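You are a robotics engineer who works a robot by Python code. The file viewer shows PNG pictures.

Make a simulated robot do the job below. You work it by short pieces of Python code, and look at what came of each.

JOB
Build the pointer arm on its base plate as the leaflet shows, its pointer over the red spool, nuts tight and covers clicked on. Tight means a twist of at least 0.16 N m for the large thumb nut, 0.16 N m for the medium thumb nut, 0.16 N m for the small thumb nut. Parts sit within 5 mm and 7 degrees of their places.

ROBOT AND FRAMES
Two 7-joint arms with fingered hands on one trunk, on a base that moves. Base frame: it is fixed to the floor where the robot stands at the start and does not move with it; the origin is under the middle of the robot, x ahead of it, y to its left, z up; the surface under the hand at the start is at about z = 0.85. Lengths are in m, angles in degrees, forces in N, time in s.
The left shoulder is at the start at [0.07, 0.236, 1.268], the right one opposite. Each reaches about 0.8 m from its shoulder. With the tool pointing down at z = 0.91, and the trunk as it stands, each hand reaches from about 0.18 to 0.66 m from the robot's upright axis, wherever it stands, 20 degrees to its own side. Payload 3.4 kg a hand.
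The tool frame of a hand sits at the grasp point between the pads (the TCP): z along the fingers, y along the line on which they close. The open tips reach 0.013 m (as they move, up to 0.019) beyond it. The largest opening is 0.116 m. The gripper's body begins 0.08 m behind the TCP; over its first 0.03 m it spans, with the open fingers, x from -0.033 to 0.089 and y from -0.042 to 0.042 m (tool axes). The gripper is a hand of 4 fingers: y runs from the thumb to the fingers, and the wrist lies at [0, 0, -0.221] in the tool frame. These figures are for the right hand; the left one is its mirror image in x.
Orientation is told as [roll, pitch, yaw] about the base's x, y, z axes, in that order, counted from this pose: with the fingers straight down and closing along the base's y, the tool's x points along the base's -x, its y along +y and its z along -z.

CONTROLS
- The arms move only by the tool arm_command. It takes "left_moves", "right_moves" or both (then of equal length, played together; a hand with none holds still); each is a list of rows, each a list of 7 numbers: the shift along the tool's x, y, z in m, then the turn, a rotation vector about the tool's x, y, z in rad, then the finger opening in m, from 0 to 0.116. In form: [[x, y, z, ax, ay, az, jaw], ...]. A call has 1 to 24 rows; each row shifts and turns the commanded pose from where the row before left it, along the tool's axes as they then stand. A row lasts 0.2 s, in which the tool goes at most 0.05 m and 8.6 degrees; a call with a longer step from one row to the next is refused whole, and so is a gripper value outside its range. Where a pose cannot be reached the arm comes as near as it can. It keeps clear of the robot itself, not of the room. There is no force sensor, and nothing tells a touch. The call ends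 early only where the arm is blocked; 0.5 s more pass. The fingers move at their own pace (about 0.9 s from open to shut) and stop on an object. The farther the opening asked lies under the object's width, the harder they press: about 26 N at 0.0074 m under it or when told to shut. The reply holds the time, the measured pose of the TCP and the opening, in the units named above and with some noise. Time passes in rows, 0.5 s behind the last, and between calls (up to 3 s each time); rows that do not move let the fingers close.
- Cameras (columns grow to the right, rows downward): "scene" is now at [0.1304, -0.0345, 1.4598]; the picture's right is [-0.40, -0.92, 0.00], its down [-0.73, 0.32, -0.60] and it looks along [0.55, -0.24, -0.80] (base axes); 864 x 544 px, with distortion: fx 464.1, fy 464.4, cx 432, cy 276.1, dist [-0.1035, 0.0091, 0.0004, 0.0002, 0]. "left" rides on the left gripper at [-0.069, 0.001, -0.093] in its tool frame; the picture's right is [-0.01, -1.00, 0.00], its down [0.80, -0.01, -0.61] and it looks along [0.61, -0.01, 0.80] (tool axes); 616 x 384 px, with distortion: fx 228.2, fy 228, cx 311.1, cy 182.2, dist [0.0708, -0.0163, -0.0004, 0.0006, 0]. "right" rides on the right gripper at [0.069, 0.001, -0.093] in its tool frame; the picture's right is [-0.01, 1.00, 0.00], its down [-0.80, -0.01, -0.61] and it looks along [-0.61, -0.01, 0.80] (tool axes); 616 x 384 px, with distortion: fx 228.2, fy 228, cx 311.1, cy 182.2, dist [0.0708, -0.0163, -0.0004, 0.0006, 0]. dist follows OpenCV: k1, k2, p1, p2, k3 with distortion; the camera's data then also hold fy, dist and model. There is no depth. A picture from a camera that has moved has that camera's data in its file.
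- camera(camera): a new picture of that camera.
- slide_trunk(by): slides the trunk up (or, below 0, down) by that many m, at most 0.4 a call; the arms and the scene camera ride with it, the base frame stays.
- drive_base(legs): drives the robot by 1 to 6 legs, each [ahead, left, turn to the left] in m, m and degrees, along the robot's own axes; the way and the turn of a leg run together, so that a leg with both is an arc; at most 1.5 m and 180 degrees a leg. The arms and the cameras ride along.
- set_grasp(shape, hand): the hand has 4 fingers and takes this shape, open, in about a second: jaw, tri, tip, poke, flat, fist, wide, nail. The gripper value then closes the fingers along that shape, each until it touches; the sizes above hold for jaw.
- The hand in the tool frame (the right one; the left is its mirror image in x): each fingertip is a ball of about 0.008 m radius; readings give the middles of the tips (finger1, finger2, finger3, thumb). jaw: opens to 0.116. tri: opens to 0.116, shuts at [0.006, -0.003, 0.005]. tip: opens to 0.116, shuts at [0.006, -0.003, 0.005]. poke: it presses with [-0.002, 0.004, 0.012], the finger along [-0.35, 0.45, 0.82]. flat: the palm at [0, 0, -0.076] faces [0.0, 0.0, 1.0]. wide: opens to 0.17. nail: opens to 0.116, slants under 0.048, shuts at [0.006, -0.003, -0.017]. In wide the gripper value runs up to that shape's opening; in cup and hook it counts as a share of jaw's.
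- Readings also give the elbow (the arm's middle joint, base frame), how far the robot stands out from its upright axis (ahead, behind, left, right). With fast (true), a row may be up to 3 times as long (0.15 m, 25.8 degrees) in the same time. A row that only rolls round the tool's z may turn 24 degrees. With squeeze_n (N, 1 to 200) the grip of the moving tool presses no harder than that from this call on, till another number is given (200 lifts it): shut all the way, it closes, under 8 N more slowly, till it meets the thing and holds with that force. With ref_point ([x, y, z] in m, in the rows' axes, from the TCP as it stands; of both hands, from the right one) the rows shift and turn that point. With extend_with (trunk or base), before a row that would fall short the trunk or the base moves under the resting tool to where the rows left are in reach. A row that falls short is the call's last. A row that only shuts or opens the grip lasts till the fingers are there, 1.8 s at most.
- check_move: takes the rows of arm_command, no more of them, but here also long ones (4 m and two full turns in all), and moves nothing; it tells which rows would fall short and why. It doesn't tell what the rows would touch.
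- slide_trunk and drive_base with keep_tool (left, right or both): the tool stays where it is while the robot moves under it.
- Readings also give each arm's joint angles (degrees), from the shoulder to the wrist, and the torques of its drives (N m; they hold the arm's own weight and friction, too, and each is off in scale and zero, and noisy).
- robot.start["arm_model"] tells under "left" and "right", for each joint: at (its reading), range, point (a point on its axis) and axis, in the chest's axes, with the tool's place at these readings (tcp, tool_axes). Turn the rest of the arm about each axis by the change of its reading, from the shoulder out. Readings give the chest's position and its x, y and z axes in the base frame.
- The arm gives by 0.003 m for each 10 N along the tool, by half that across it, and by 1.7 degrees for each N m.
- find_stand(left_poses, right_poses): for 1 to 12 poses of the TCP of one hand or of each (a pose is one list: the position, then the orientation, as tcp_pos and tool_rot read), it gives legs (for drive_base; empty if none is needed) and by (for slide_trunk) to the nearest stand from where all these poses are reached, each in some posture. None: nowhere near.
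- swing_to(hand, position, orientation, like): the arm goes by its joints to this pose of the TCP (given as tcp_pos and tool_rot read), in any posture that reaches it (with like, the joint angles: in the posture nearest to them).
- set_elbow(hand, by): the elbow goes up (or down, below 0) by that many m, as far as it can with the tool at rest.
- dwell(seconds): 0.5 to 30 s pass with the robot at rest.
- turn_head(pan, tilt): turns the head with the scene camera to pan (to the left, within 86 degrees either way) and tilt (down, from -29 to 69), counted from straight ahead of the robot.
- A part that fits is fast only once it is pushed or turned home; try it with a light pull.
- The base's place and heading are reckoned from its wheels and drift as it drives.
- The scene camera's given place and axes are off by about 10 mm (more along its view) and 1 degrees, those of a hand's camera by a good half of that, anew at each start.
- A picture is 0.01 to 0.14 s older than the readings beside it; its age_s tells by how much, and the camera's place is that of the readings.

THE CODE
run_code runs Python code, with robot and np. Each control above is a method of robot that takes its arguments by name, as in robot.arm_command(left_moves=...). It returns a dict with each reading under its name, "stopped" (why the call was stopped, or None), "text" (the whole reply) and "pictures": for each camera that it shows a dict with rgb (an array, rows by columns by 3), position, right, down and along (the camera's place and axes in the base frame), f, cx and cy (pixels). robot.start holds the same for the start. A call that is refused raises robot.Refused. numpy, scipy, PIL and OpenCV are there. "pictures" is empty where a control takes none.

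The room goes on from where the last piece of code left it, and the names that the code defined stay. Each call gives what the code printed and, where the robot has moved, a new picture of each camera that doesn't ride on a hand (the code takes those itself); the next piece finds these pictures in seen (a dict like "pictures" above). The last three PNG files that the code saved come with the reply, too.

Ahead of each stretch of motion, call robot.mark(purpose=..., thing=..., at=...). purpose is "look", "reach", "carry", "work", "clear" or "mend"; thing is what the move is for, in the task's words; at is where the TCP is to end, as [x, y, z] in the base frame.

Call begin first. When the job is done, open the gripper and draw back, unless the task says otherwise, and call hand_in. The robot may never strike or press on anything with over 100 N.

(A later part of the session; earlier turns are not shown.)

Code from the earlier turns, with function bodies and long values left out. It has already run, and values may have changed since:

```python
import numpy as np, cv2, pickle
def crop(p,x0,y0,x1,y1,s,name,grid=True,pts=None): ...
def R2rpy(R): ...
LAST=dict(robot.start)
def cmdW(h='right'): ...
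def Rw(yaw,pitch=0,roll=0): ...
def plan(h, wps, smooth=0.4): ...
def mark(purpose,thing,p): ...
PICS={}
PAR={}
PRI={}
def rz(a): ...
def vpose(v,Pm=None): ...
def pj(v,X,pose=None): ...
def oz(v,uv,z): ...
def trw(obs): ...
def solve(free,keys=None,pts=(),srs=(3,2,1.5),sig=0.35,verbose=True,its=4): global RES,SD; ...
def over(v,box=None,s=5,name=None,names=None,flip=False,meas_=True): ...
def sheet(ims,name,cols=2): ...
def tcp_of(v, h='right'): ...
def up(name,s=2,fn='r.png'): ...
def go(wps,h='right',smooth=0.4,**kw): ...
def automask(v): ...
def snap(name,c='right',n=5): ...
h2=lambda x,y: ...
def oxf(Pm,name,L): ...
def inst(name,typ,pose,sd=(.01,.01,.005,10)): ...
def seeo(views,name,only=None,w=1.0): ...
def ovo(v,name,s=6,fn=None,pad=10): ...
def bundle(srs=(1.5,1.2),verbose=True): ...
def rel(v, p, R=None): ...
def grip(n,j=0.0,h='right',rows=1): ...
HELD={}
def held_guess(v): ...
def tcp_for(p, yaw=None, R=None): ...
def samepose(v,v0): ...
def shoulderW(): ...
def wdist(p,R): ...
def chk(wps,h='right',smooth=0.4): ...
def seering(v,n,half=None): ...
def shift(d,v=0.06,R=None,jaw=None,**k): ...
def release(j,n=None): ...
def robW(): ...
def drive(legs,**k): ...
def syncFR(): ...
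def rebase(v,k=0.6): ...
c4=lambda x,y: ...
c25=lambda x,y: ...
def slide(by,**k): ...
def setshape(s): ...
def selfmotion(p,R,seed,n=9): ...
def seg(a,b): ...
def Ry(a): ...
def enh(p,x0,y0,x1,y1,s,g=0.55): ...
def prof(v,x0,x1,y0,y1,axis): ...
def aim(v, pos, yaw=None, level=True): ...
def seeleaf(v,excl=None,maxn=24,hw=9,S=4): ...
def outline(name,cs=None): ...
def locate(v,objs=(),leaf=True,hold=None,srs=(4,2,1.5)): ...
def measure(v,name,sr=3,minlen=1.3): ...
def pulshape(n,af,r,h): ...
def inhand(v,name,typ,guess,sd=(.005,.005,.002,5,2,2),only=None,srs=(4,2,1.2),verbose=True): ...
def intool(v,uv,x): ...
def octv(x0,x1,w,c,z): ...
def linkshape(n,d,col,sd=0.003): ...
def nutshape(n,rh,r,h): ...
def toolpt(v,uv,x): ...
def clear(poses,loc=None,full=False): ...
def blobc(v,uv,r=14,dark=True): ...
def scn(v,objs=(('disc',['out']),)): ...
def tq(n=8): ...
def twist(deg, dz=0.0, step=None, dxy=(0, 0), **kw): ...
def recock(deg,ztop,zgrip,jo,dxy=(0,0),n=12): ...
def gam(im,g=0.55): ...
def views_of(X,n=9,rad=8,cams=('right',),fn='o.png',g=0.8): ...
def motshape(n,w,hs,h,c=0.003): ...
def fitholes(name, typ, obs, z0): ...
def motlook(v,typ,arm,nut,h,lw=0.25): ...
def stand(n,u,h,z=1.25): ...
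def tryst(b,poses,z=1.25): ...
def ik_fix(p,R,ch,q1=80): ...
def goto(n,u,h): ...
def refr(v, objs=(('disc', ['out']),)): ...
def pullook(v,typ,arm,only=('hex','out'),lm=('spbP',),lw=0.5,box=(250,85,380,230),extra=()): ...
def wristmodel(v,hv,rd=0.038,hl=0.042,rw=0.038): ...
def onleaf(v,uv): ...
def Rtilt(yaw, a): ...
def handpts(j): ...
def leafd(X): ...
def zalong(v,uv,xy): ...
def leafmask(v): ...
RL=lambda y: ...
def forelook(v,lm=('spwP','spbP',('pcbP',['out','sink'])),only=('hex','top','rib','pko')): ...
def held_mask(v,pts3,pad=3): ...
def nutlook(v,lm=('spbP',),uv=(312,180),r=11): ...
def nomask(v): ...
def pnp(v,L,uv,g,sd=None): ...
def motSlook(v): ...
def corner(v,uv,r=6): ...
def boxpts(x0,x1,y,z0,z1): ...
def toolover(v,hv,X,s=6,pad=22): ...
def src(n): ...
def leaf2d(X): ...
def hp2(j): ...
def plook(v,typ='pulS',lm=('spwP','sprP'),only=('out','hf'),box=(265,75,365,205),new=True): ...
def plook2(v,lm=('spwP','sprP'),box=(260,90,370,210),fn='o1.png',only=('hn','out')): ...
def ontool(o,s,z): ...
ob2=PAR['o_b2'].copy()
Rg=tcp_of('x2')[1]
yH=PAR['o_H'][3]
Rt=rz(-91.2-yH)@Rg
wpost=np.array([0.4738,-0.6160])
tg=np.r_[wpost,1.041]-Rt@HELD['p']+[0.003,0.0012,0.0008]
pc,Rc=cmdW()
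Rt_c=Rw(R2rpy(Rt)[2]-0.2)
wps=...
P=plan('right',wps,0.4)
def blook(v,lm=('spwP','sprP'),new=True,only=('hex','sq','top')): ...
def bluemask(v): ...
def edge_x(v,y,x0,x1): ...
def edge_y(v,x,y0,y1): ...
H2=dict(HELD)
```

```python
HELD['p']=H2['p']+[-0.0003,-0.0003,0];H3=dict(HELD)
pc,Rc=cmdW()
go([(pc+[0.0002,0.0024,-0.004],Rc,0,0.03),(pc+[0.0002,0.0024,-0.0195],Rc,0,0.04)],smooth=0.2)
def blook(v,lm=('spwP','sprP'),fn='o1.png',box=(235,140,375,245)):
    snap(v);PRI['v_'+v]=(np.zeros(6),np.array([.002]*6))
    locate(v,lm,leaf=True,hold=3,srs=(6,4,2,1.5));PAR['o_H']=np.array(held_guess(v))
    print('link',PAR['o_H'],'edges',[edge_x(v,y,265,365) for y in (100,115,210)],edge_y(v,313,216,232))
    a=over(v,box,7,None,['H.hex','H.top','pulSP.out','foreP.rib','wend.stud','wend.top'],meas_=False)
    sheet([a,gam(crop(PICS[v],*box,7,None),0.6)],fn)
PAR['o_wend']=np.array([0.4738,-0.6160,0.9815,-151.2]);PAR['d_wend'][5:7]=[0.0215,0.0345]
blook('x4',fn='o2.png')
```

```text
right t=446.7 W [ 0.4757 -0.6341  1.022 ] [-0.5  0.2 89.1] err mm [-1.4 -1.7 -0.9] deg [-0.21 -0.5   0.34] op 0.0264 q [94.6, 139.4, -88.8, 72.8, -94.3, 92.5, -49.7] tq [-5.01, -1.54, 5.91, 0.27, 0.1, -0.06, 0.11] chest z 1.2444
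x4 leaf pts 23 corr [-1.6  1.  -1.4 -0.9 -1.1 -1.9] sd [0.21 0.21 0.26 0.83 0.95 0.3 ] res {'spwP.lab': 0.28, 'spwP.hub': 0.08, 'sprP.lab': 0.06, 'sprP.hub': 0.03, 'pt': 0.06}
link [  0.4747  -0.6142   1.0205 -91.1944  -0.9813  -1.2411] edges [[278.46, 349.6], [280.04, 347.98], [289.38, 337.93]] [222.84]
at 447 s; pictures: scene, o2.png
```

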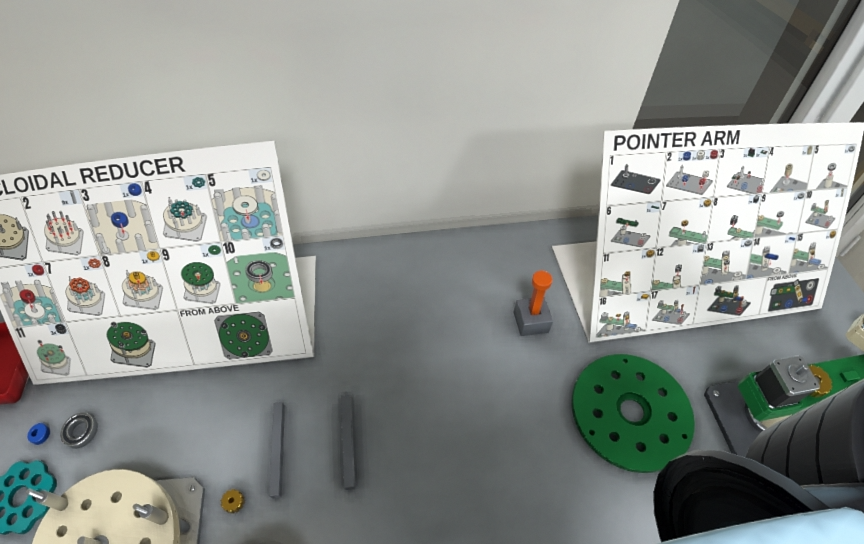

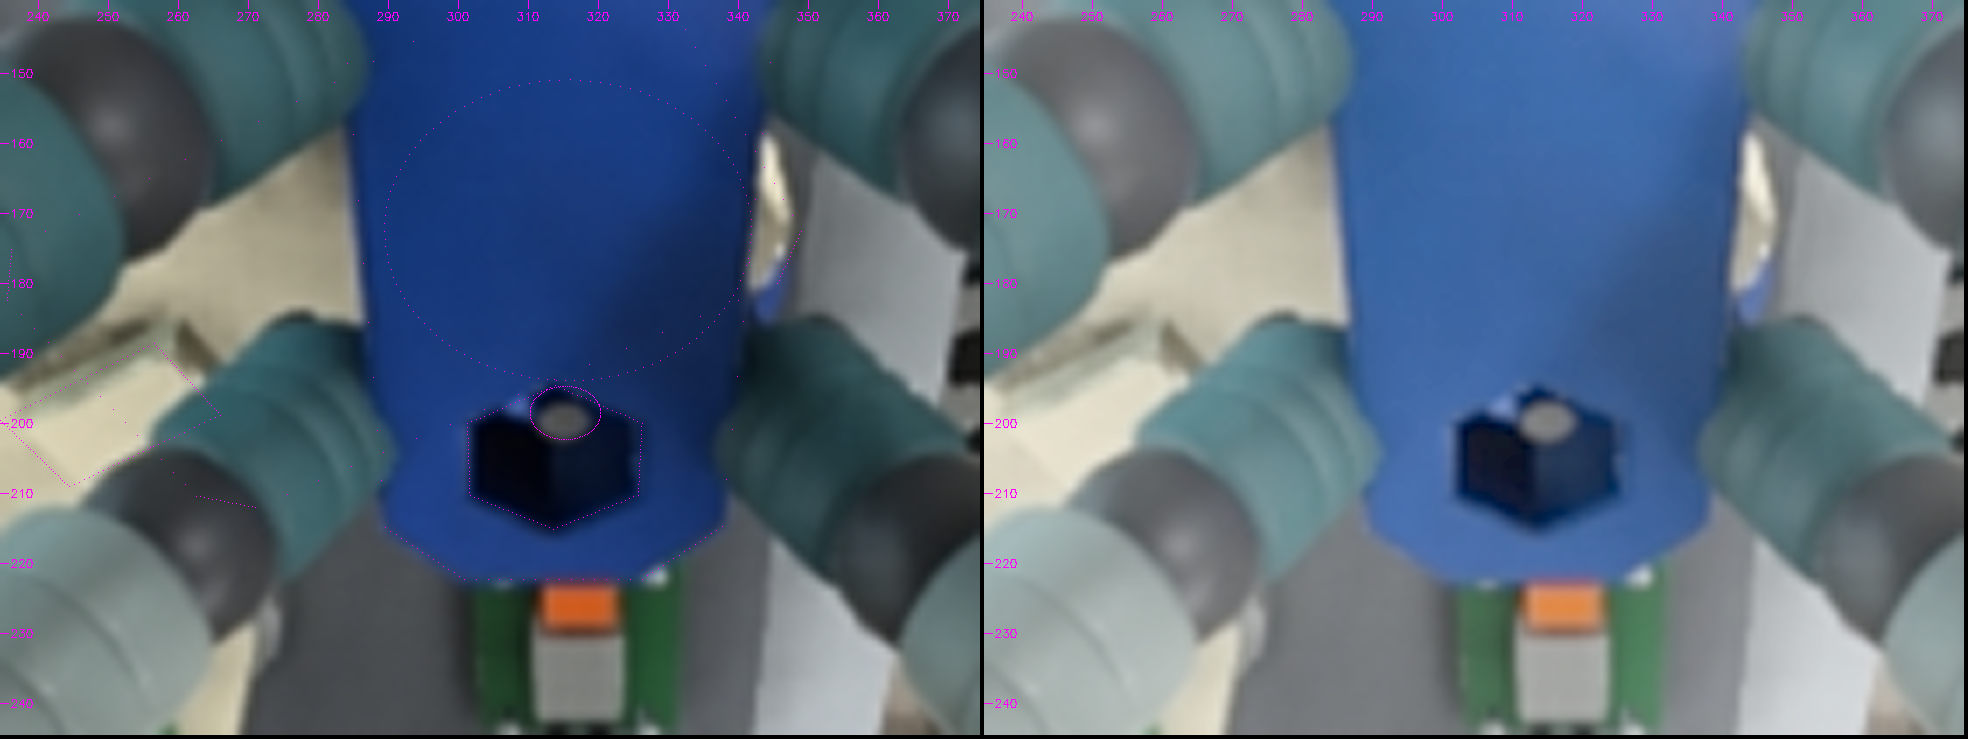

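```python
c4,ax=blobc('x4',(315,200),7,dark=False);print(c4,ax)
X,res=trw([('x4',(315.0,199.7)),('u6',(309.6,172.6)),('u7',(310.0,181.6)),('u10',(308.0,149.3))]);print(X,res)
for z in (1.015,1.016,1.017):print(oz('x4',np.array([315.0,199.7]),z))
d=X[:2]-PAR['o_H'][:2];print('offset mm',d*1000)
```

```text
[314.9974 199.8341] [4.8981 7.0958]
[ 0.4738 -0.6156  1.0171] [array([0.3, 0.6]), array([-0.5, -1.4]), array([-0.6, -0.9]), array([0.5, 1.6])]
[ 0.474  -0.6142  1.015 ]
[ 0.474  -0.6151  1.016 ]
[ 0.474 -0.616  1.017]
offset mm [-0.9427 -1.4197]
at 447 s; pictures: none, as the robot has not moved
```

```python
pc,Rc=cmdW()
go([(pc+[-0.0009,-0.0013,-0.0005],Rc,0,0.01),(pc+[-0.0009,-0.0013,-0.0065],Rc,0,0.02)],smooth=0.2)
blook('x5',fn='o1.png')
```

```text
right t=447.8 W [ 0.4752 -0.6347  1.0162] [-0.5  0.2 89. ] err mm [-1.  -0.9 -0.2] deg [-0.21 -0.5   0.24] op 0.0261 q [94.9, 139.4, -89.7, 72.6, -94.4, 91.8, -49.8] tq [-4.84, -1.32, 5.78, 0.33, 0.22, -0.07, 0.13] chest z 1.2444
x5 leaf pts 24 corr [-2.6 -0.7  0.  -1.6 -2.  -0.6] sd [0.2  0.21 0.26 0.84 0.95 0.3 ] res {'spwP.lab': 0.25, 'spwP.hub': 0.11, 'sprP.lab': 0.04, 'pt': 0.07}
link [  0.4742  -0.6148   1.0153 -91.1965  -0.9819  -1.2429] edges [[277.91, 348.7], [279.31, 347.12], [289.18, 309.06, 316.74, 337.74]] [223.29]
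at 448 s; pictures: scene, o1.png
```

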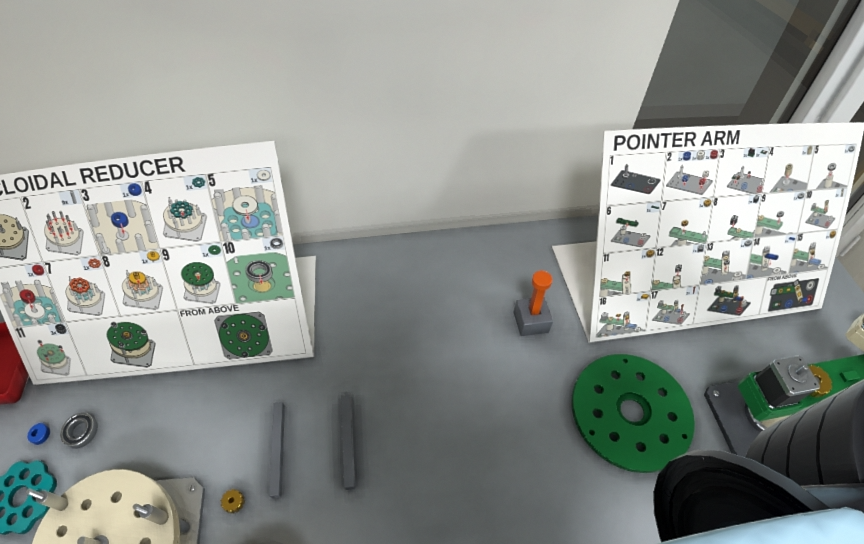

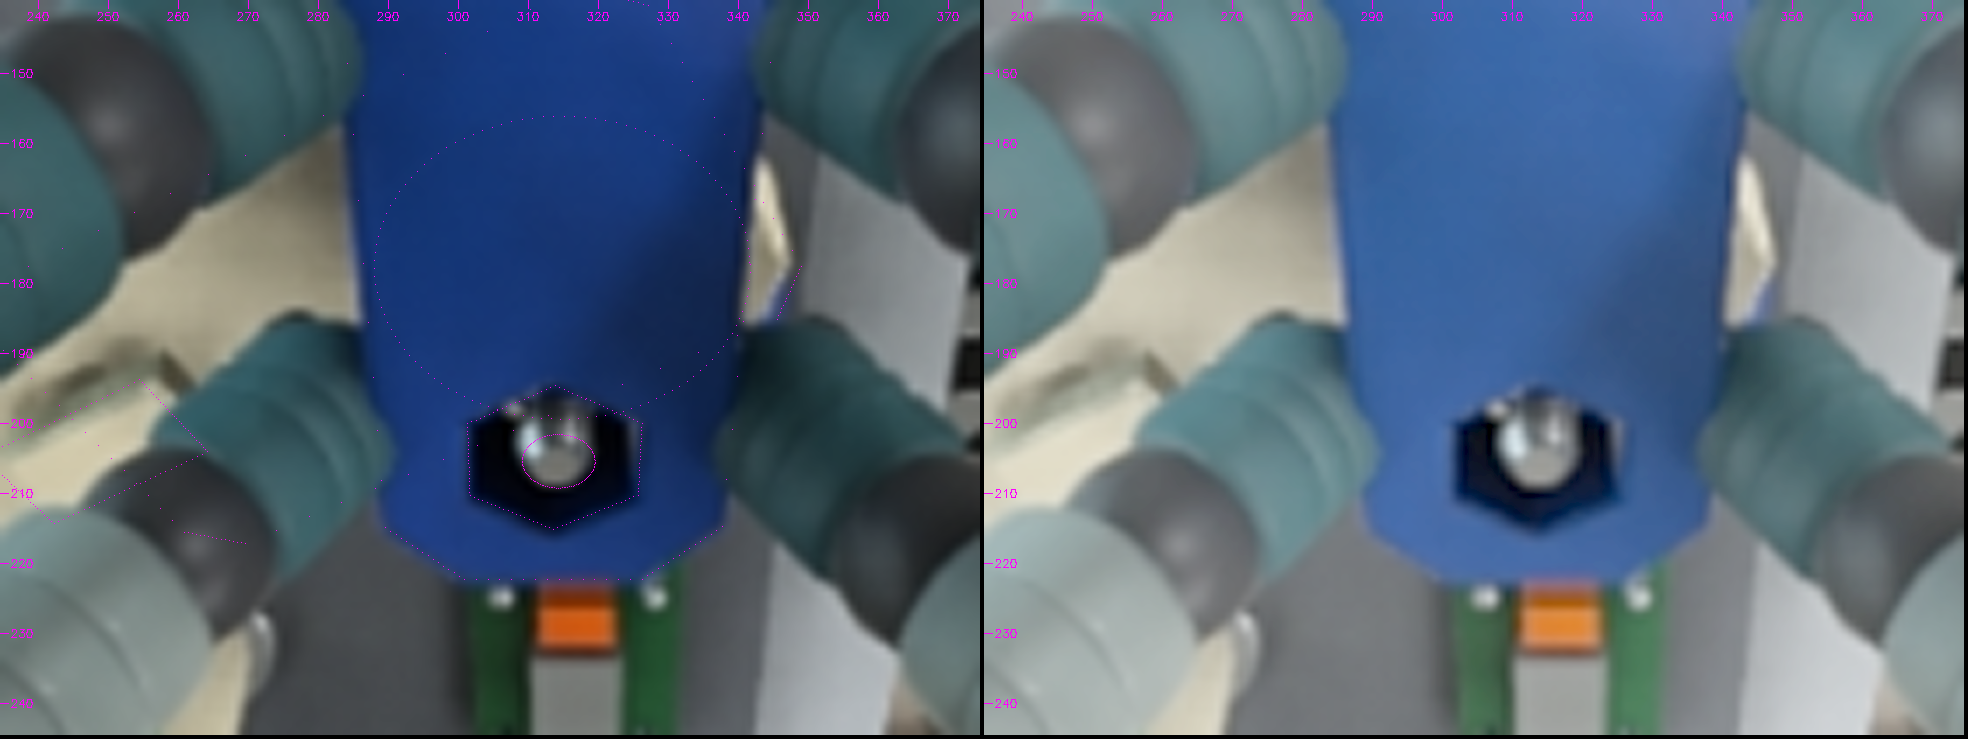

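```python
shift([-0.0001,-0.0003,-0.0105],0.025)
blook('x6',fn='o2.png');print(LAST['right_fingertips'])
```

```text
right t=448.8 W [ 0.4748 -0.6361  1.0061] [-0.5  0.1 89. ] err mm [-1.3 -2.   0.2] deg [-0.11 -0.5   0.24] op 0.0261 q [95.7, 139.4, -91.4, 72.2, -94.5, 90.4, -50.0] tq [-4.96, -0.81, 5.8, 0.09, 0.04, -0.05, 0.07] chest z 1.2444
x6 leaf pts 24 corr [-2.4 -0.7 -0.5 -1.1 -1.8 -2.1] sd [0.18 0.2  0.24 0.84 0.91 0.3 ] res {'spwP.lab': 0.24, 'spwP.hub': 0.11, 'sprP.lab': 0.06, 'pt': 0.08}
link [  0.4743  -0.6152   1.0042 -91.1905  -0.9517  -1.2522] edges [[277.76, 348.59], [279.21, 346.92], [289.16, 305.8, 321.21, 338.09]] [225.98]
[[0.0189, 0.02, 0.0042], [-0.0187, 0.02, 0.0045], [-0.0197, -0.019, 0.0036], [0.0177, -0.0191, 0.0044]]
at 449 s; pictures: scene, o2.png
```

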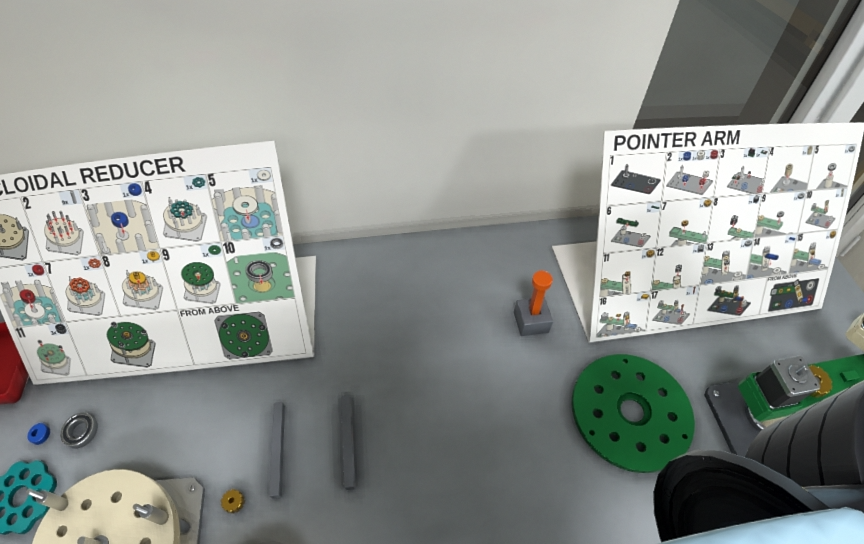

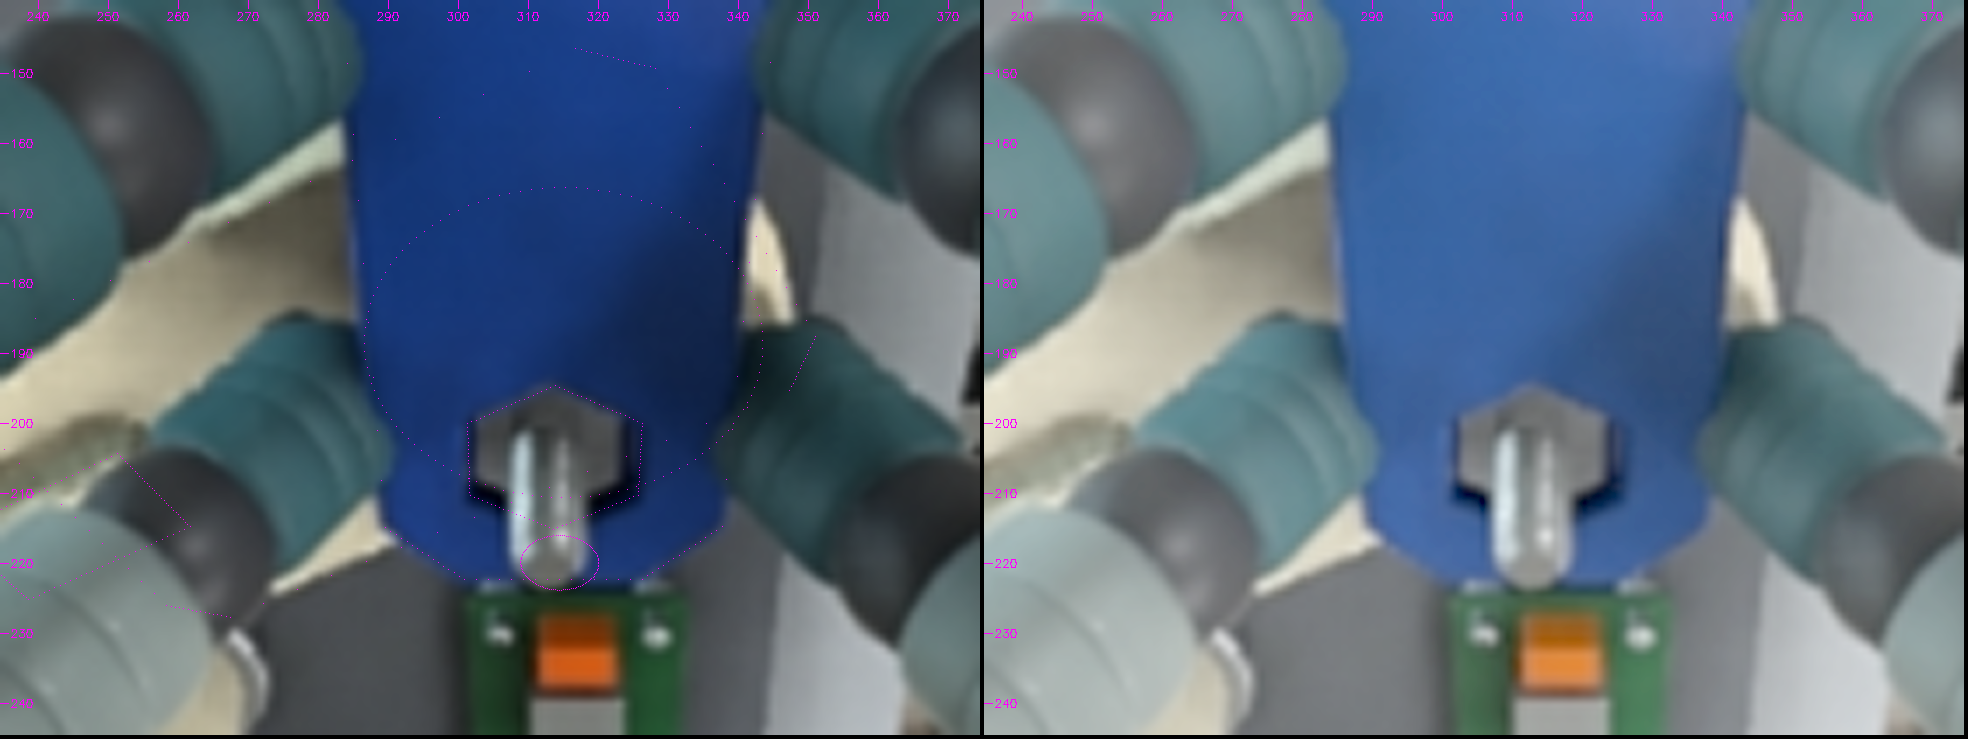

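```python
views_of([0.572,0.287,0.858],n=9,rad=7,cams=('right','scene','left'),fn='p1.png')
print(PAR['d_nutL'],PAR['d_nutM'],PAR['o_nutMP'],PAR['o_nutLP'])
crop(PICS['S40'],0,380,400,544,4,'p2.png')
```

```text
[(0.309, 'S25'), (0.318, 'S37'), (0.318, 'S38'), (0.318, 'S39'), (0.318, 'S41'), (0.319, 'b2'), (0.319, 'S40'), (0.328, 'S4'), (0.371, 'S26'), (0.398, 'S0'), (0.401, 'u1'), (0.412, 'S9'), (0.413, 'S8'), (0.415, 'S7'), (0.502, 'L2'), (0.503, 'L3'), (0.554, 'L1'), (0.781, 'R0')]
[0.0054 0.0188 0.014 ] [0.0043 0.0154 0.0135] [ 0.572  -0.5621  0.9974 -0.    ] [ 0.5722 -0.4211  0.9705  0.    ]
at 449 s; pictures: p1.png, p2.png
```

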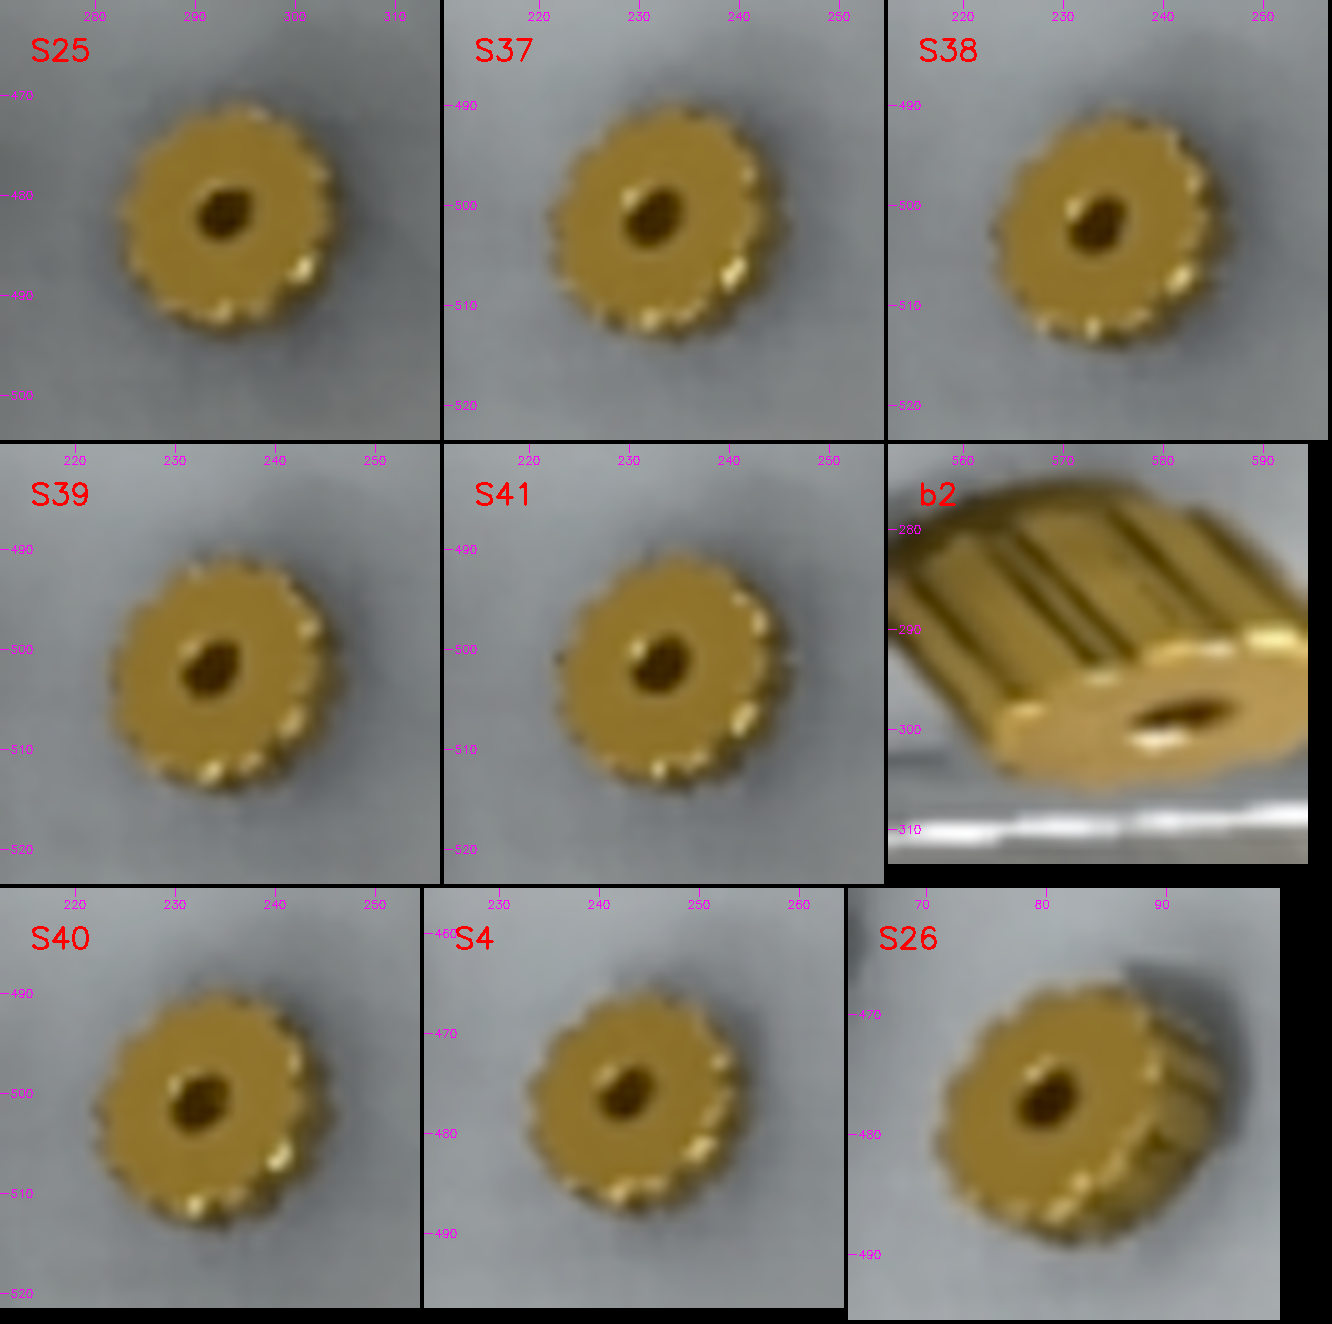

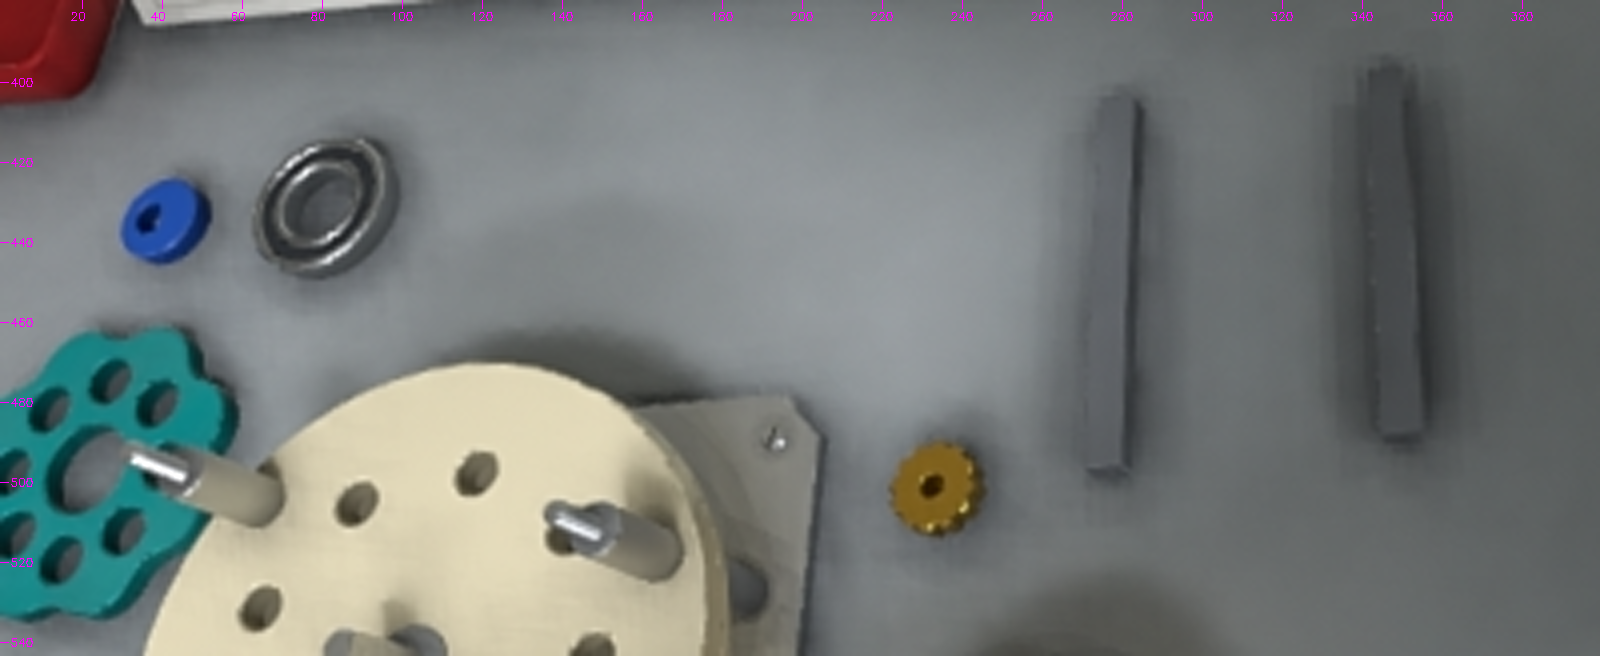

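```python
for v in PICS:
    r=PICS[v].get('read')
    if r and r.get('right_shape') not in (None,'jaw'):print(v,r['right_shape'],r['right_opening'],r['right_fingertips'])
print([k for k in LAST.keys()])
for v in ('S25','S40','S26','b2','u1','S4'):print(v,'v_'+v in PAR)
scn('S42')
X,res=trw([('S25',(293,482)),('S40',(232.5,501)),('S26',(80,477)),('b2',(582,298.7)),('S4',(242.5,476))]);print(X,res)
nutshape('nutS',0.0033,0.013,0.013)
inst('nutS','nutS',[X[0],X[1],X[2],0],sd=(.005,.005,.003,.01))
vs=['S25','S42','S26','b2']
ks=seeo(vs,'nutS');solve(['o_nutS','d_nutS'],keys=ks,srs=(3,2,1.5))
sheet([ovo(v,'nutS',10) for v in vs],'o1.png')
for nm,uv,z in (('plate corner',(205,488),0.853),('plate corner2',(198,540),0.853),('disc edge',(181,530),0.89),('post top',(139,508),0.96),('post foot',(163,518),0.89),('bar end',(277,497),0.86),('bar end2',(279,404),0.86)):print(nm,oz('S42',np.array(uv,float),z))
```

```text
S6 tri 0.1158 [[0.0191, 0.0651, 0.0047], [-0.019, 0.066, 0.0047], [-0.0191, -0.0648, 0.0048], [0.0193, -0.0667, 0.0048]]
t0 tri 0.1158 [[0.0191, 0.0651, 0.0047], [-0.019, 0.066, 0.0047], [-0.0191, -0.0648, 0.0048], [0.0193, -0.0667, 0.0048]]
S7 tri 0.1161 [[0.0197, 0.0662, 0.0053], [-0.019, 0.066, 0.0047], [-0.0187, -0.0665, 0.0051], [0.0193, -0.0667, 0.0048]]
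s1 tri 0.0339 [[0.0192, 0.0247, 0.0053], [-0.0184, 0.0255, 0.0049], [-0.0189, -0.0236, 0.0049], [0.0192, -0.0249, 0.0042]]
s2 tri 0.0224 [[0.0188, 0.0184, 0.0033], [-0.0183, 0.0189, 0.0043], [-0.0189, -0.0191, 0.0048], [0.0192, -0.0196, 0.0037]]
s3 tri 0.023 [[0.0186, 0.0191, 0.0039], [-0.0183, 0.0189, 0.0043], [-0.0189, -0.0191, 0.0048], [0.0192, -0.0196, 0.0037]]
s4 tri 0.0024 [[0.0192, 0.005, 0.0046], [-0.0187, 0.0131, 0.0041], [-0.019, -0.0122, 0.0045], [0.0193, -0.007, 0.0044]]
s5 tri 0.0027 [[0.0192, 0.005, 0.0046], [-0.0187, 0.0131, 0.0041], [-0.0187, -0.011, 0.0042], [0.0193, -0.007, 0.0044]]
s6 tri 0.0027 [[0.0192, 0.005, 0.0046], [-0.0187, 0.0131, 0.0041], [-0.0187, -0.011, 0.0042], [0.0193, -0.007, 0.0044]]
s7 tri 0.0027 [[0.0192, 0.005, 0.0046], [-0.0187, 0.0131, 0.0041], [-0.0187, -0.011, 0.0042], [0.0193, -0.007, 0.0044]]
p1 tri 0.0327 [[0.0191, 0.0249, 0.0041], [-0.0185, 0.0242, 0.0053], [-0.0182, -0.025, 0.0035], [0.0191, -0.0256, 0.0052]]
S8 tri 0.0327 [[0.0191, 0.0249, 0.0041], [-0.0185, 0.0242, 0.0053], [-0.0182, -0.025, 0.0035], [0.0191, -0.0256, 0.0052]]
p2 tri 0.0327 [[0.0192, 0.0237, 0.0047], [-0.0185, 0.0242, 0.0053], [-0.0182, -0.025, 0.0035], [0.0191, -0.0256, 0.0052]]
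p3 tri 0.0268 [[0.0196, 0.0222, 0.0056], [-0.019, 0.0216, 0.0049], [-0.0194, -0.0223, 0.0054], [0.0192, -0.0218, 0.0052]]
p4 tri 0.0281 [[0.0196, 0.0222, 0.0056], [-0.019, 0.0216, 0.0049], [-0.0194, -0.0223, 0.0054], [0.0192, -0.0218, 0.0052]]
p5 tri 0.0281 [[0.0196, 0.0222, 0.0056], [-0.019, 0.0216, 0.0049], [-0.0194, -0.0223, 0.0054], [0.0192, -0.0218, 0.0052]]
p6 tri 0.0282 [[0.0196, 0.0222, 0.0056], [-0.019, 0.0216, 0.0049], [-0.0194, -0.0223, 0.0054], [0.0191, -0.0223, 0.0036]]
S9 tri 0.067 [[0.0186, 0.0424, 0.0052], [-0.0189, 0.0421, 0.0046], [-0.019, -0.0412, 0.0039], [0.0191, -0.0418, 0.0042]]
v0 tri 0.067 [[0.0186, 0.0424, 0.0052], [-0.0189, 0.0421, 0.0046], [-0.019, -0.0412, 0.0039], [0.0191, -0.0418, 0.0042]]
S10 tri 0.067 [[0.0186, 0.0424, 0.0052], [-0.0189, 0.0421, 0.0046], [-0.019, -0.0412, 0.0039], [0.0191, -0.0418, 0.0042]]
v1 tri 0.067 [[0.0186, 0.0424, 0.0052], [-0.0189, 0.0421, 0.0046], [-0.019, -0.0412, 0.0039], [0.0191, -0.0418, 0.0042]]
v2 tri 0.0618 [[0.0193, 0.0383, 0.0051], [-0.0192, 0.0387, 0.0047], [-0.0189, -0.0396, 0.0052], [0.0179, -0.0387, 0.0043]]
v3 tri 0.0335 [[0.0185, 0.0252, 0.0036], [-0.0182, 0.0235, 0.0031], [-0.0187, -0.0218, 0.0041], [0.0185, -0.024, 0.004]]
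v4 tri 0.0321 [[0.0188, 0.024, 0.0037], [-0.0195, 0.0237, 0.0036], [-0.0187, -0.0218, 0.0041], [0.0189, -0.0233, 0.0048]]
S11 tri 0.0321 [[0.0188, 0.024, 0.0037], [-0.0195, 0.0237, 0.0036], [-0.0187, -0.0218, 0.0041], [0.0189, -0.0233, 0.0048]]
v5 tri 0.032 [[0.0188, 0.024, 0.0037], [-0.0195, 0.0237, 0.0036], [-0.0187, -0.0218, 0.0041], [0.0189, -0.0233, 0.0048]]
v6 tri 0.032 [[0.0188, 0.024, 0.0037], [-0.0195, 0.0237, 0.0036], [-0.0187, -0.0218, 0.0041], [0.0189, -0.0233, 0.0048]]
v7 tri 0.0319 [[0.0188, 0.024, 0.0037], [-0.0195, 0.0237, 0.0036], [-0.0187, -0.0218, 0.0041], [0.0189, -0.0233, 0.0048]]
g1 tri 0.0647 [[0.0195, 0.0404, 0.0051], [-0.0192, 0.0408, 0.0053], [-0.0189, -0.0399, 0.0042], [0.0192, -0.0412, 0.0047]]
g2 tri 0.0595 [[0.0189, 0.0383, 0.0045], [-0.0193, 0.038, 0.0042], [-0.0198, -0.0368, 0.0039], [0.0191, -0.0383, 0.0054]]
g3 tri 0.0473 [[0.0185, 0.0328, 0.0051], [-0.0192, 0.0331, 0.0056], [-0.0184, -0.0303, 0.0048], [0.0187, -0.0311, 0.0048]]
g4 tri 0.0402 [[0.0192, 0.0296, 0.0042], [-0.0192, 0.0293, 0.004], [-0.0188, -0.0261, 0.0041], [0.0195, -0.027, 0.0033]]
g5 tri 0.0002 [[0.0187, 0.0062, 0.0037], [-0.0189, 0.0061, 0.0044], [-0.0188, -0.0052, 0.0053], [0.0181, -0.0053, 0.0038]]
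S12 tri 0.0002 [[0.0187, 0.0062, 0.0037], [-0.0189, 0.0061, 0.0044], [-0.0188, -0.0052, 0.0053], [0.0181, -0.0053, 0.0038]]
g6 nail 0.0591 [[0.0191, 0.0295, -0.0062], [-0.0187, 0.0281, -0.0048], [-0.0191, -0.0277, -0.0073], [0.0188, -0.031, -0.0081]]
S13 nail 0.0591 [[0.0191, 0.0295, -0.0062], [-0.0187, 0.0281, -0.0048], [-0.0191, -0.0277, -0.0073], [0.0188, -0.031, -0.0081]]
L3 nail 0.0591 [[0.0191, 0.0295, -0.0062], [-0.0187, 0.0281, -0.0048], [-0.0191, -0.0277, -0.0073], [0.0188, -0.031, -0.0081]]
['stopped', 'text', 'time', 'left_tcp_pos', 'left_tool_rot', 'left_opening', 'left_shape', 'left_fingertips', 'left_joint angles', 'left_joint torques', 'left_elbow', 'right_tcp_pos', 'right_tool_rot', 'right_opening', 'right_shape', 'right_fingertips', 'right_joint angles', 'right_joint torques', 'right_elbow', "right joints allow a turn about the tool's z of", 'trunk travel left (down, up)', 'robot x, y, heading', 'stands out', 'chest position', 'chest axes', 'head pan, tilt', 'pictures']
S25 True
S40 True
S26 True
b2 True
u1 True
S4 True
[0.5713 0.286  0.864 ] [array([-0.1, -0.1]), array([ 0.1, -0.2]), array([0.1, 0.1]), array([-0.3,  0.5]), array([0.2, 0.4])]
med|r| {'S25': 0.17, 'S26': 0.17, 'S42': 0.22, 'b2': 0.28}
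o_nutS [ 0.5712  0.2859  0.864  -0.    ] sd [0.0001 0.0001 0.0001 0.01  ]
d_nutS [0.0031 0.0126 0.013 ] sd [0.0001 0.0001 0.004 ]
plate corner [0.5915 0.3241 0.853 ]
plate corner2 [0.5315 0.3264 0.853 ]
disc edge [0.5371 0.3311 0.89  ]
post top [0.5477 0.3451 0.96  ]
post foot [0.5518 0.3541 0.89  ]
bar end [0.5697 0.2314 0.86  ]
bar end2 [0.6893 0.233  0.86  ]
at 449 s; pictures: o1.png
```

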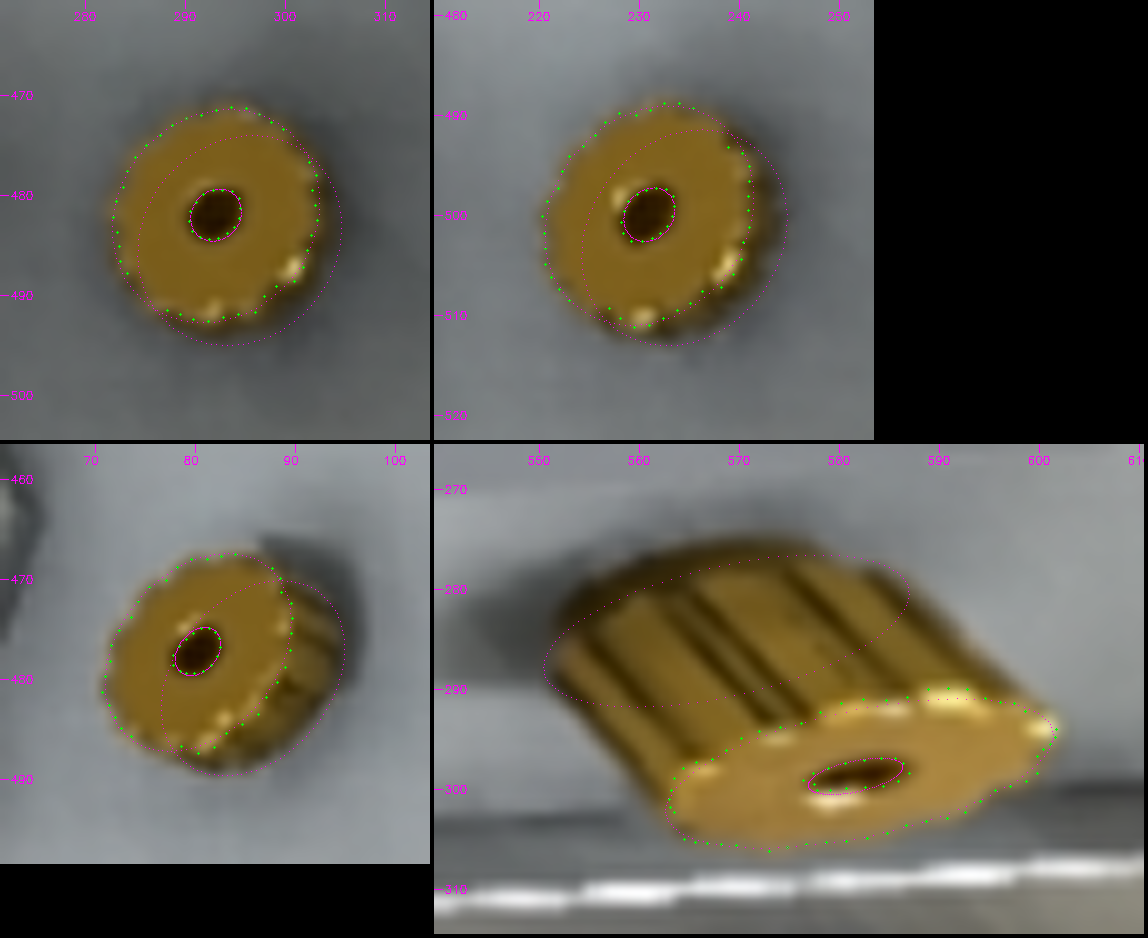

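```python
for v in ['n2','n3','n4','n8','n10','n14','n20','k2','k3','k4','k5','k6','k8','k10','k12','k14','k16','k17','k18','k19','u3','u5','x2','x3','j2','j3','g5']:
    r=PICS[v]['read'];f=np.array(r['right_fingertips']);print(v,r['right_opening'],'x',np.abs(f[:,0]).mean().round(4),'y',f[:,1].round(4),'dist',np.linalg.norm(f[:,:2],axis=1).mean().round(4),'z',f[:,2].mean().round(4))
sheet([crop(PICS[v],240,110,390,230,5,None) for v in ('k3','k10','g5','s5')],'o2.png')
print(robot.start['text'][:3000])
```

```text
n2 0.0187 x 0.0189 y [ 0.0163  0.0149 -0.0159 -0.0147] dist 0.0244 z 0.0042
n3 0.0183 x 0.0188 y [ 0.0148  0.0143 -0.0147 -0.0139] dist 0.0237 z 0.0041
n4 0.018 x 0.0188 y [ 0.0148  0.0143 -0.0147 -0.0139] dist 0.0237 z 0.0041
n8 0.0165 x 0.0188 y [ 0.0152  0.0155 -0.0166 -0.0134] dist 0.0242 z 0.0045
n10 0.016 x 0.019 y [ 0.0138  0.0151 -0.0162 -0.0126] dist 0.0239 z 0.0039
n14 0.0192 x 0.019 y [ 0.0153  0.0149 -0.016  -0.0143] dist 0.0243 z 0.0035
n20 0.0165 x 0.0189 y [ 0.0146  0.0137 -0.0145 -0.0153] dist 0.0238 z 0.0039
k2 0.0268 x 0.019 y [ 0.0213  0.0218 -0.021  -0.0212] dist 0.0285 z 0.0048
k3 0.0088 x 0.0192 y [ 0.0066  0.0093 -0.0083 -0.0102] dist 0.0211 z 0.0036
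k4 0.0073 x 0.0192 y [ 0.0058  0.008  -0.0082 -0.0094] dist 0.0208 z 0.0033
k5 0.0073 x 0.0192 y [ 0.0058  0.008  -0.0082 -0.0094] dist 0.0208 z 0.0033
k6 0.0073 x 0.0192 y [ 0.0058  0.0077 -0.0082 -0.0094] dist 0.0208 z 0.0032
k8 0.0086 x 0.0191 y [ 0.0108  0.0122 -0.0144 -0.0094] dist 0.0225 z 0.0039
k10 0.0089 x 0.0192 y [ 0.0128  0.01   -0.0084 -0.011 ] dist 0.022 z 0.0039
k12 0.0075 x 0.019 y [ 0.0113  0.0103 -0.0095 -0.01  ] dist 0.0216 z 0.0039
k14 0.0068 x 0.019 y [ 0.0091  0.008  -0.0078 -0.0089] dist 0.0208 z 0.0035
k16 0.0078 x 0.0192 y [ 0.0087  0.0077 -0.0089 -0.0086] dist 0.021 z 0.0029
k17 0.0079 x 0.0191 y [ 0.0087  0.0085 -0.0089 -0.0087] dist 0.021 z 0.0033
k18 0.0074 x 0.0189 y [ 0.0087  0.0091 -0.0071 -0.0104] dist 0.0209 z 0.0034
k19 0.0066 x 0.0193 y [ 0.0074  0.0081 -0.0059 -0.0078] dist 0.0206 z 0.003
u3 0.0143 x 0.019 y [ 0.0155  0.014  -0.0148 -0.0167] dist 0.0243 z 0.0051
u5 0.0137 x 0.0186 y [ 0.0134  0.013  -0.014  -0.0148] dist 0.0232 z 0.0043
x2 0.0264 x 0.0188 y [ 0.0206  0.0213 -0.019  -0.0191] dist 0.0274 z 0.0038
x3 0.0264 x 0.0188 y [ 0.02    0.02   -0.019  -0.0191] dist 0.0271 z 0.0042
j2 0.0143 x 0.0189 y [ 0.0138  0.0148 -0.014  -0.012 ] dist 0.0234 z 0.0041
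j3 0.0142 x 0.019 y [ 0.0127  0.0142 -0.014  -0.012 ] dist 0.0232 z 0.0043
g5 0.0002 x 0.0186 y [ 0.0062  0.0061 -0.0052 -0.0053] dist 0.0195 z 0.0043
time: 0.0
left_tcp_pos: [0.5052, 0.081, 1.2375]
left_tool_rot: [0.1, 0.1, 0.0]
left_opening: 0.116
left_shape: jaw
left_fingertips: [[-0.0191, 0.0654, 0.0049], [0.0195, 0.0661, 0.0049], [0.0194, -0.0658, 0.0051], [-0.0192, -0.0664, 0.0054]]
left_joint angles: [101.0, 18.6, -70.1, 73.5, -86.1, 115.2, -32.5]
left_joint torques: [12.0, 0.13, 4.66, 0.41, 0.18, -0.22, 0.18]
left_elbow: [0.3299, 0.2989, 1.3283]
right_tcp_pos: [0.3864, -0.3678, 1.2154]
right_tool_rot: [0.1, 0.1, -0.1]
right_opening: 0.1158
right_shape: jaw
right_fingertips: [[0.0186, 0.0656, 0.0049], [-0.0192, 0.066, 0.0049], [-0.0186, -0.0652, 0.0056], [0.0188, -0.0669, 0.0043]]
right_joint angles: [1.3, 121.7, 12.4, 109.9, -55.7, 90.7, 113.4]
right_joint torques: [6.0, 7.04, 5.29, -3.18, 0.1, 0.1, 0.09]
right_elbow: [0.0956, -0.4672, 1.4181]
trunk travel left (down, up): [-0.775, 0.165]
robot x, y, heading: [0.0002, 0.0018, 0.1]
stands out: [0.601, 0.263, 0.371, 0.542]
chest position: [0.0032, -0.0021, 1.2697]
chest axes: [[1.0, 0.0, -0.0025], [0.0, 1.0, 0.0011], [0.0025, -0.0011, 1.0]]
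head pan, tilt: [-23.3, 52.8]
at 449 s; pictures: o2.png
```

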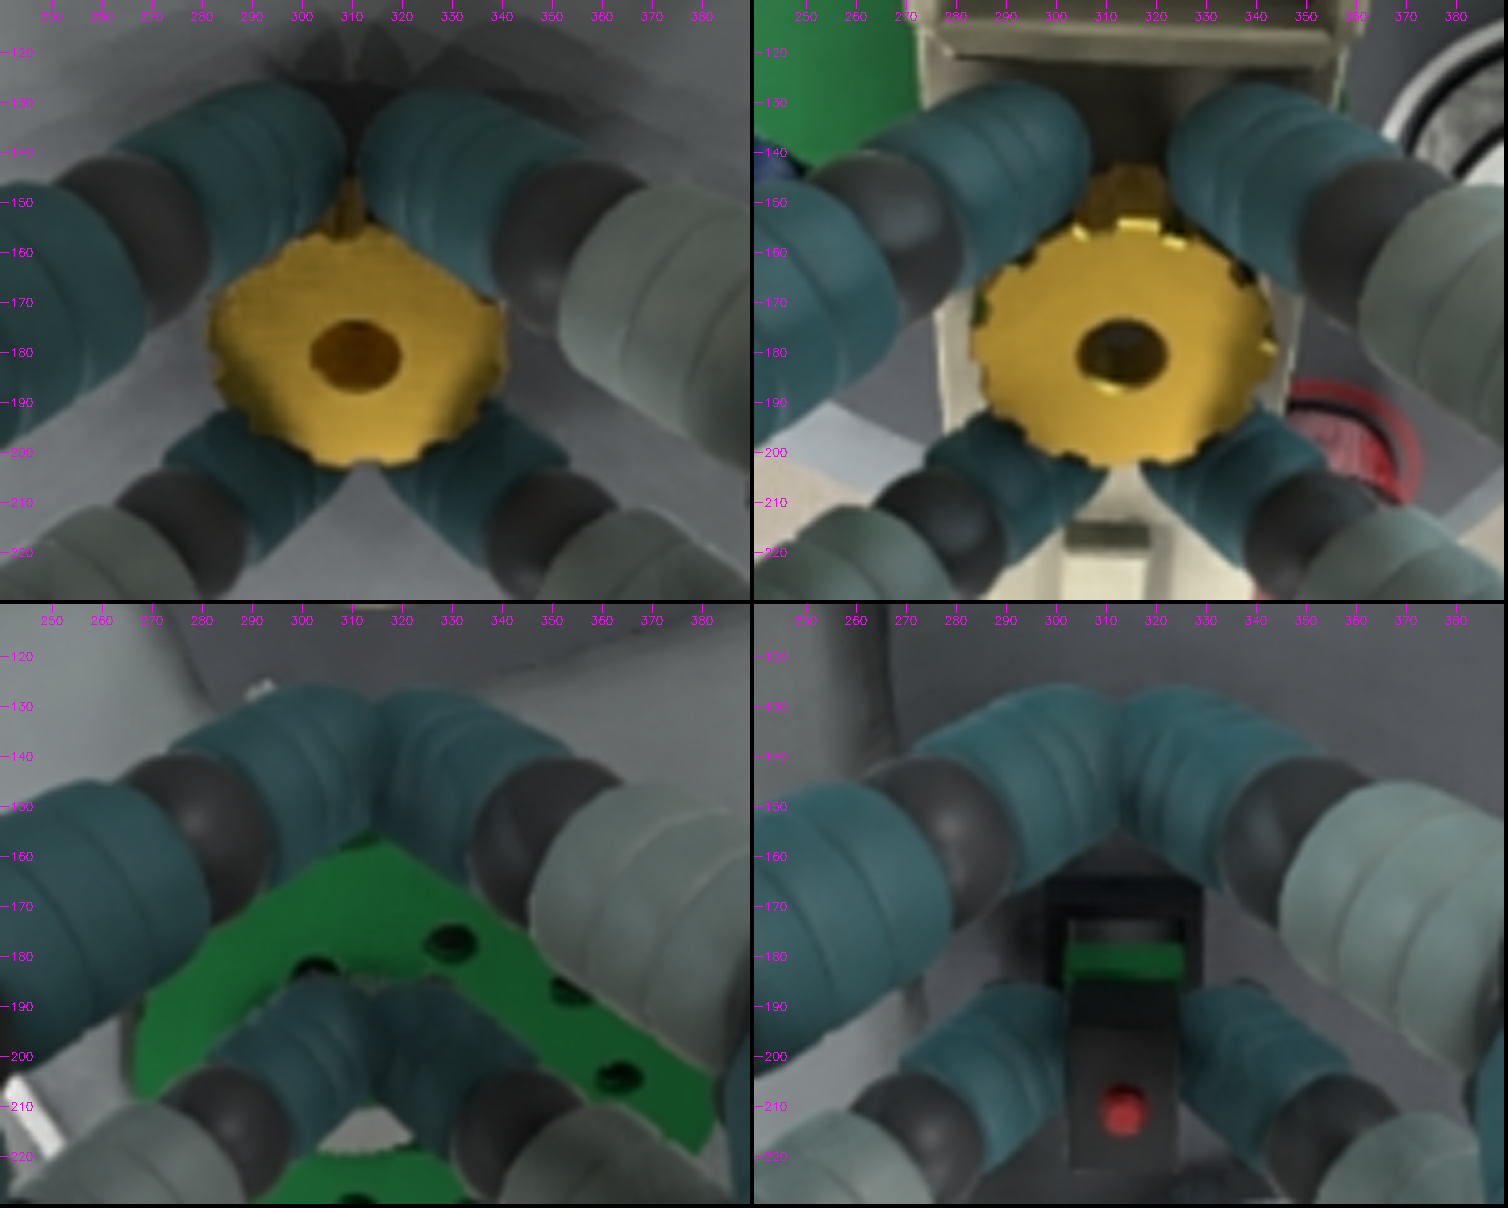

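```python
ims=[]
for v in ('S25','S26','S0','S8','b2','L2'):
    uv=pj(v,[0.54,0.33,0.89])[0];o,C=vpose(v);d=np.linalg.norm(o-[0.54,0.33,0.89])/PICS[v]['f'];r=int(0.13/d)
    im=gam(crop(PICS[v],uv[0]-r,uv[1]-r,uv[0]+r,uv[1]+r,max(2,int(300/r)),None),0.8);cv2.putText(im,v,(30,60),0,1,(255,0,0),2);ims.append(im);print(v,uv,o)
sheet(ims,'o1.png',3)
```

```text
S25 [247.1866 506.2365] [0.4212 0.1342 1.4486]
S26 [ 28.3925 495.6858] [ 0.4188 -0.1539  1.4521]
S0 [121.6075 356.6423] [ 0.1355 -0.0202  1.4685]
S8 [153.1705 531.4266] [0.2977 0.0075 1.6025]
b2 [629.9844 353.2257] [0.7476 0.0429 0.9661]
L2 [351.4292 104.7511] [0.6561 0.4465 1.3267]
at 449 s; pictures: o1.png
```

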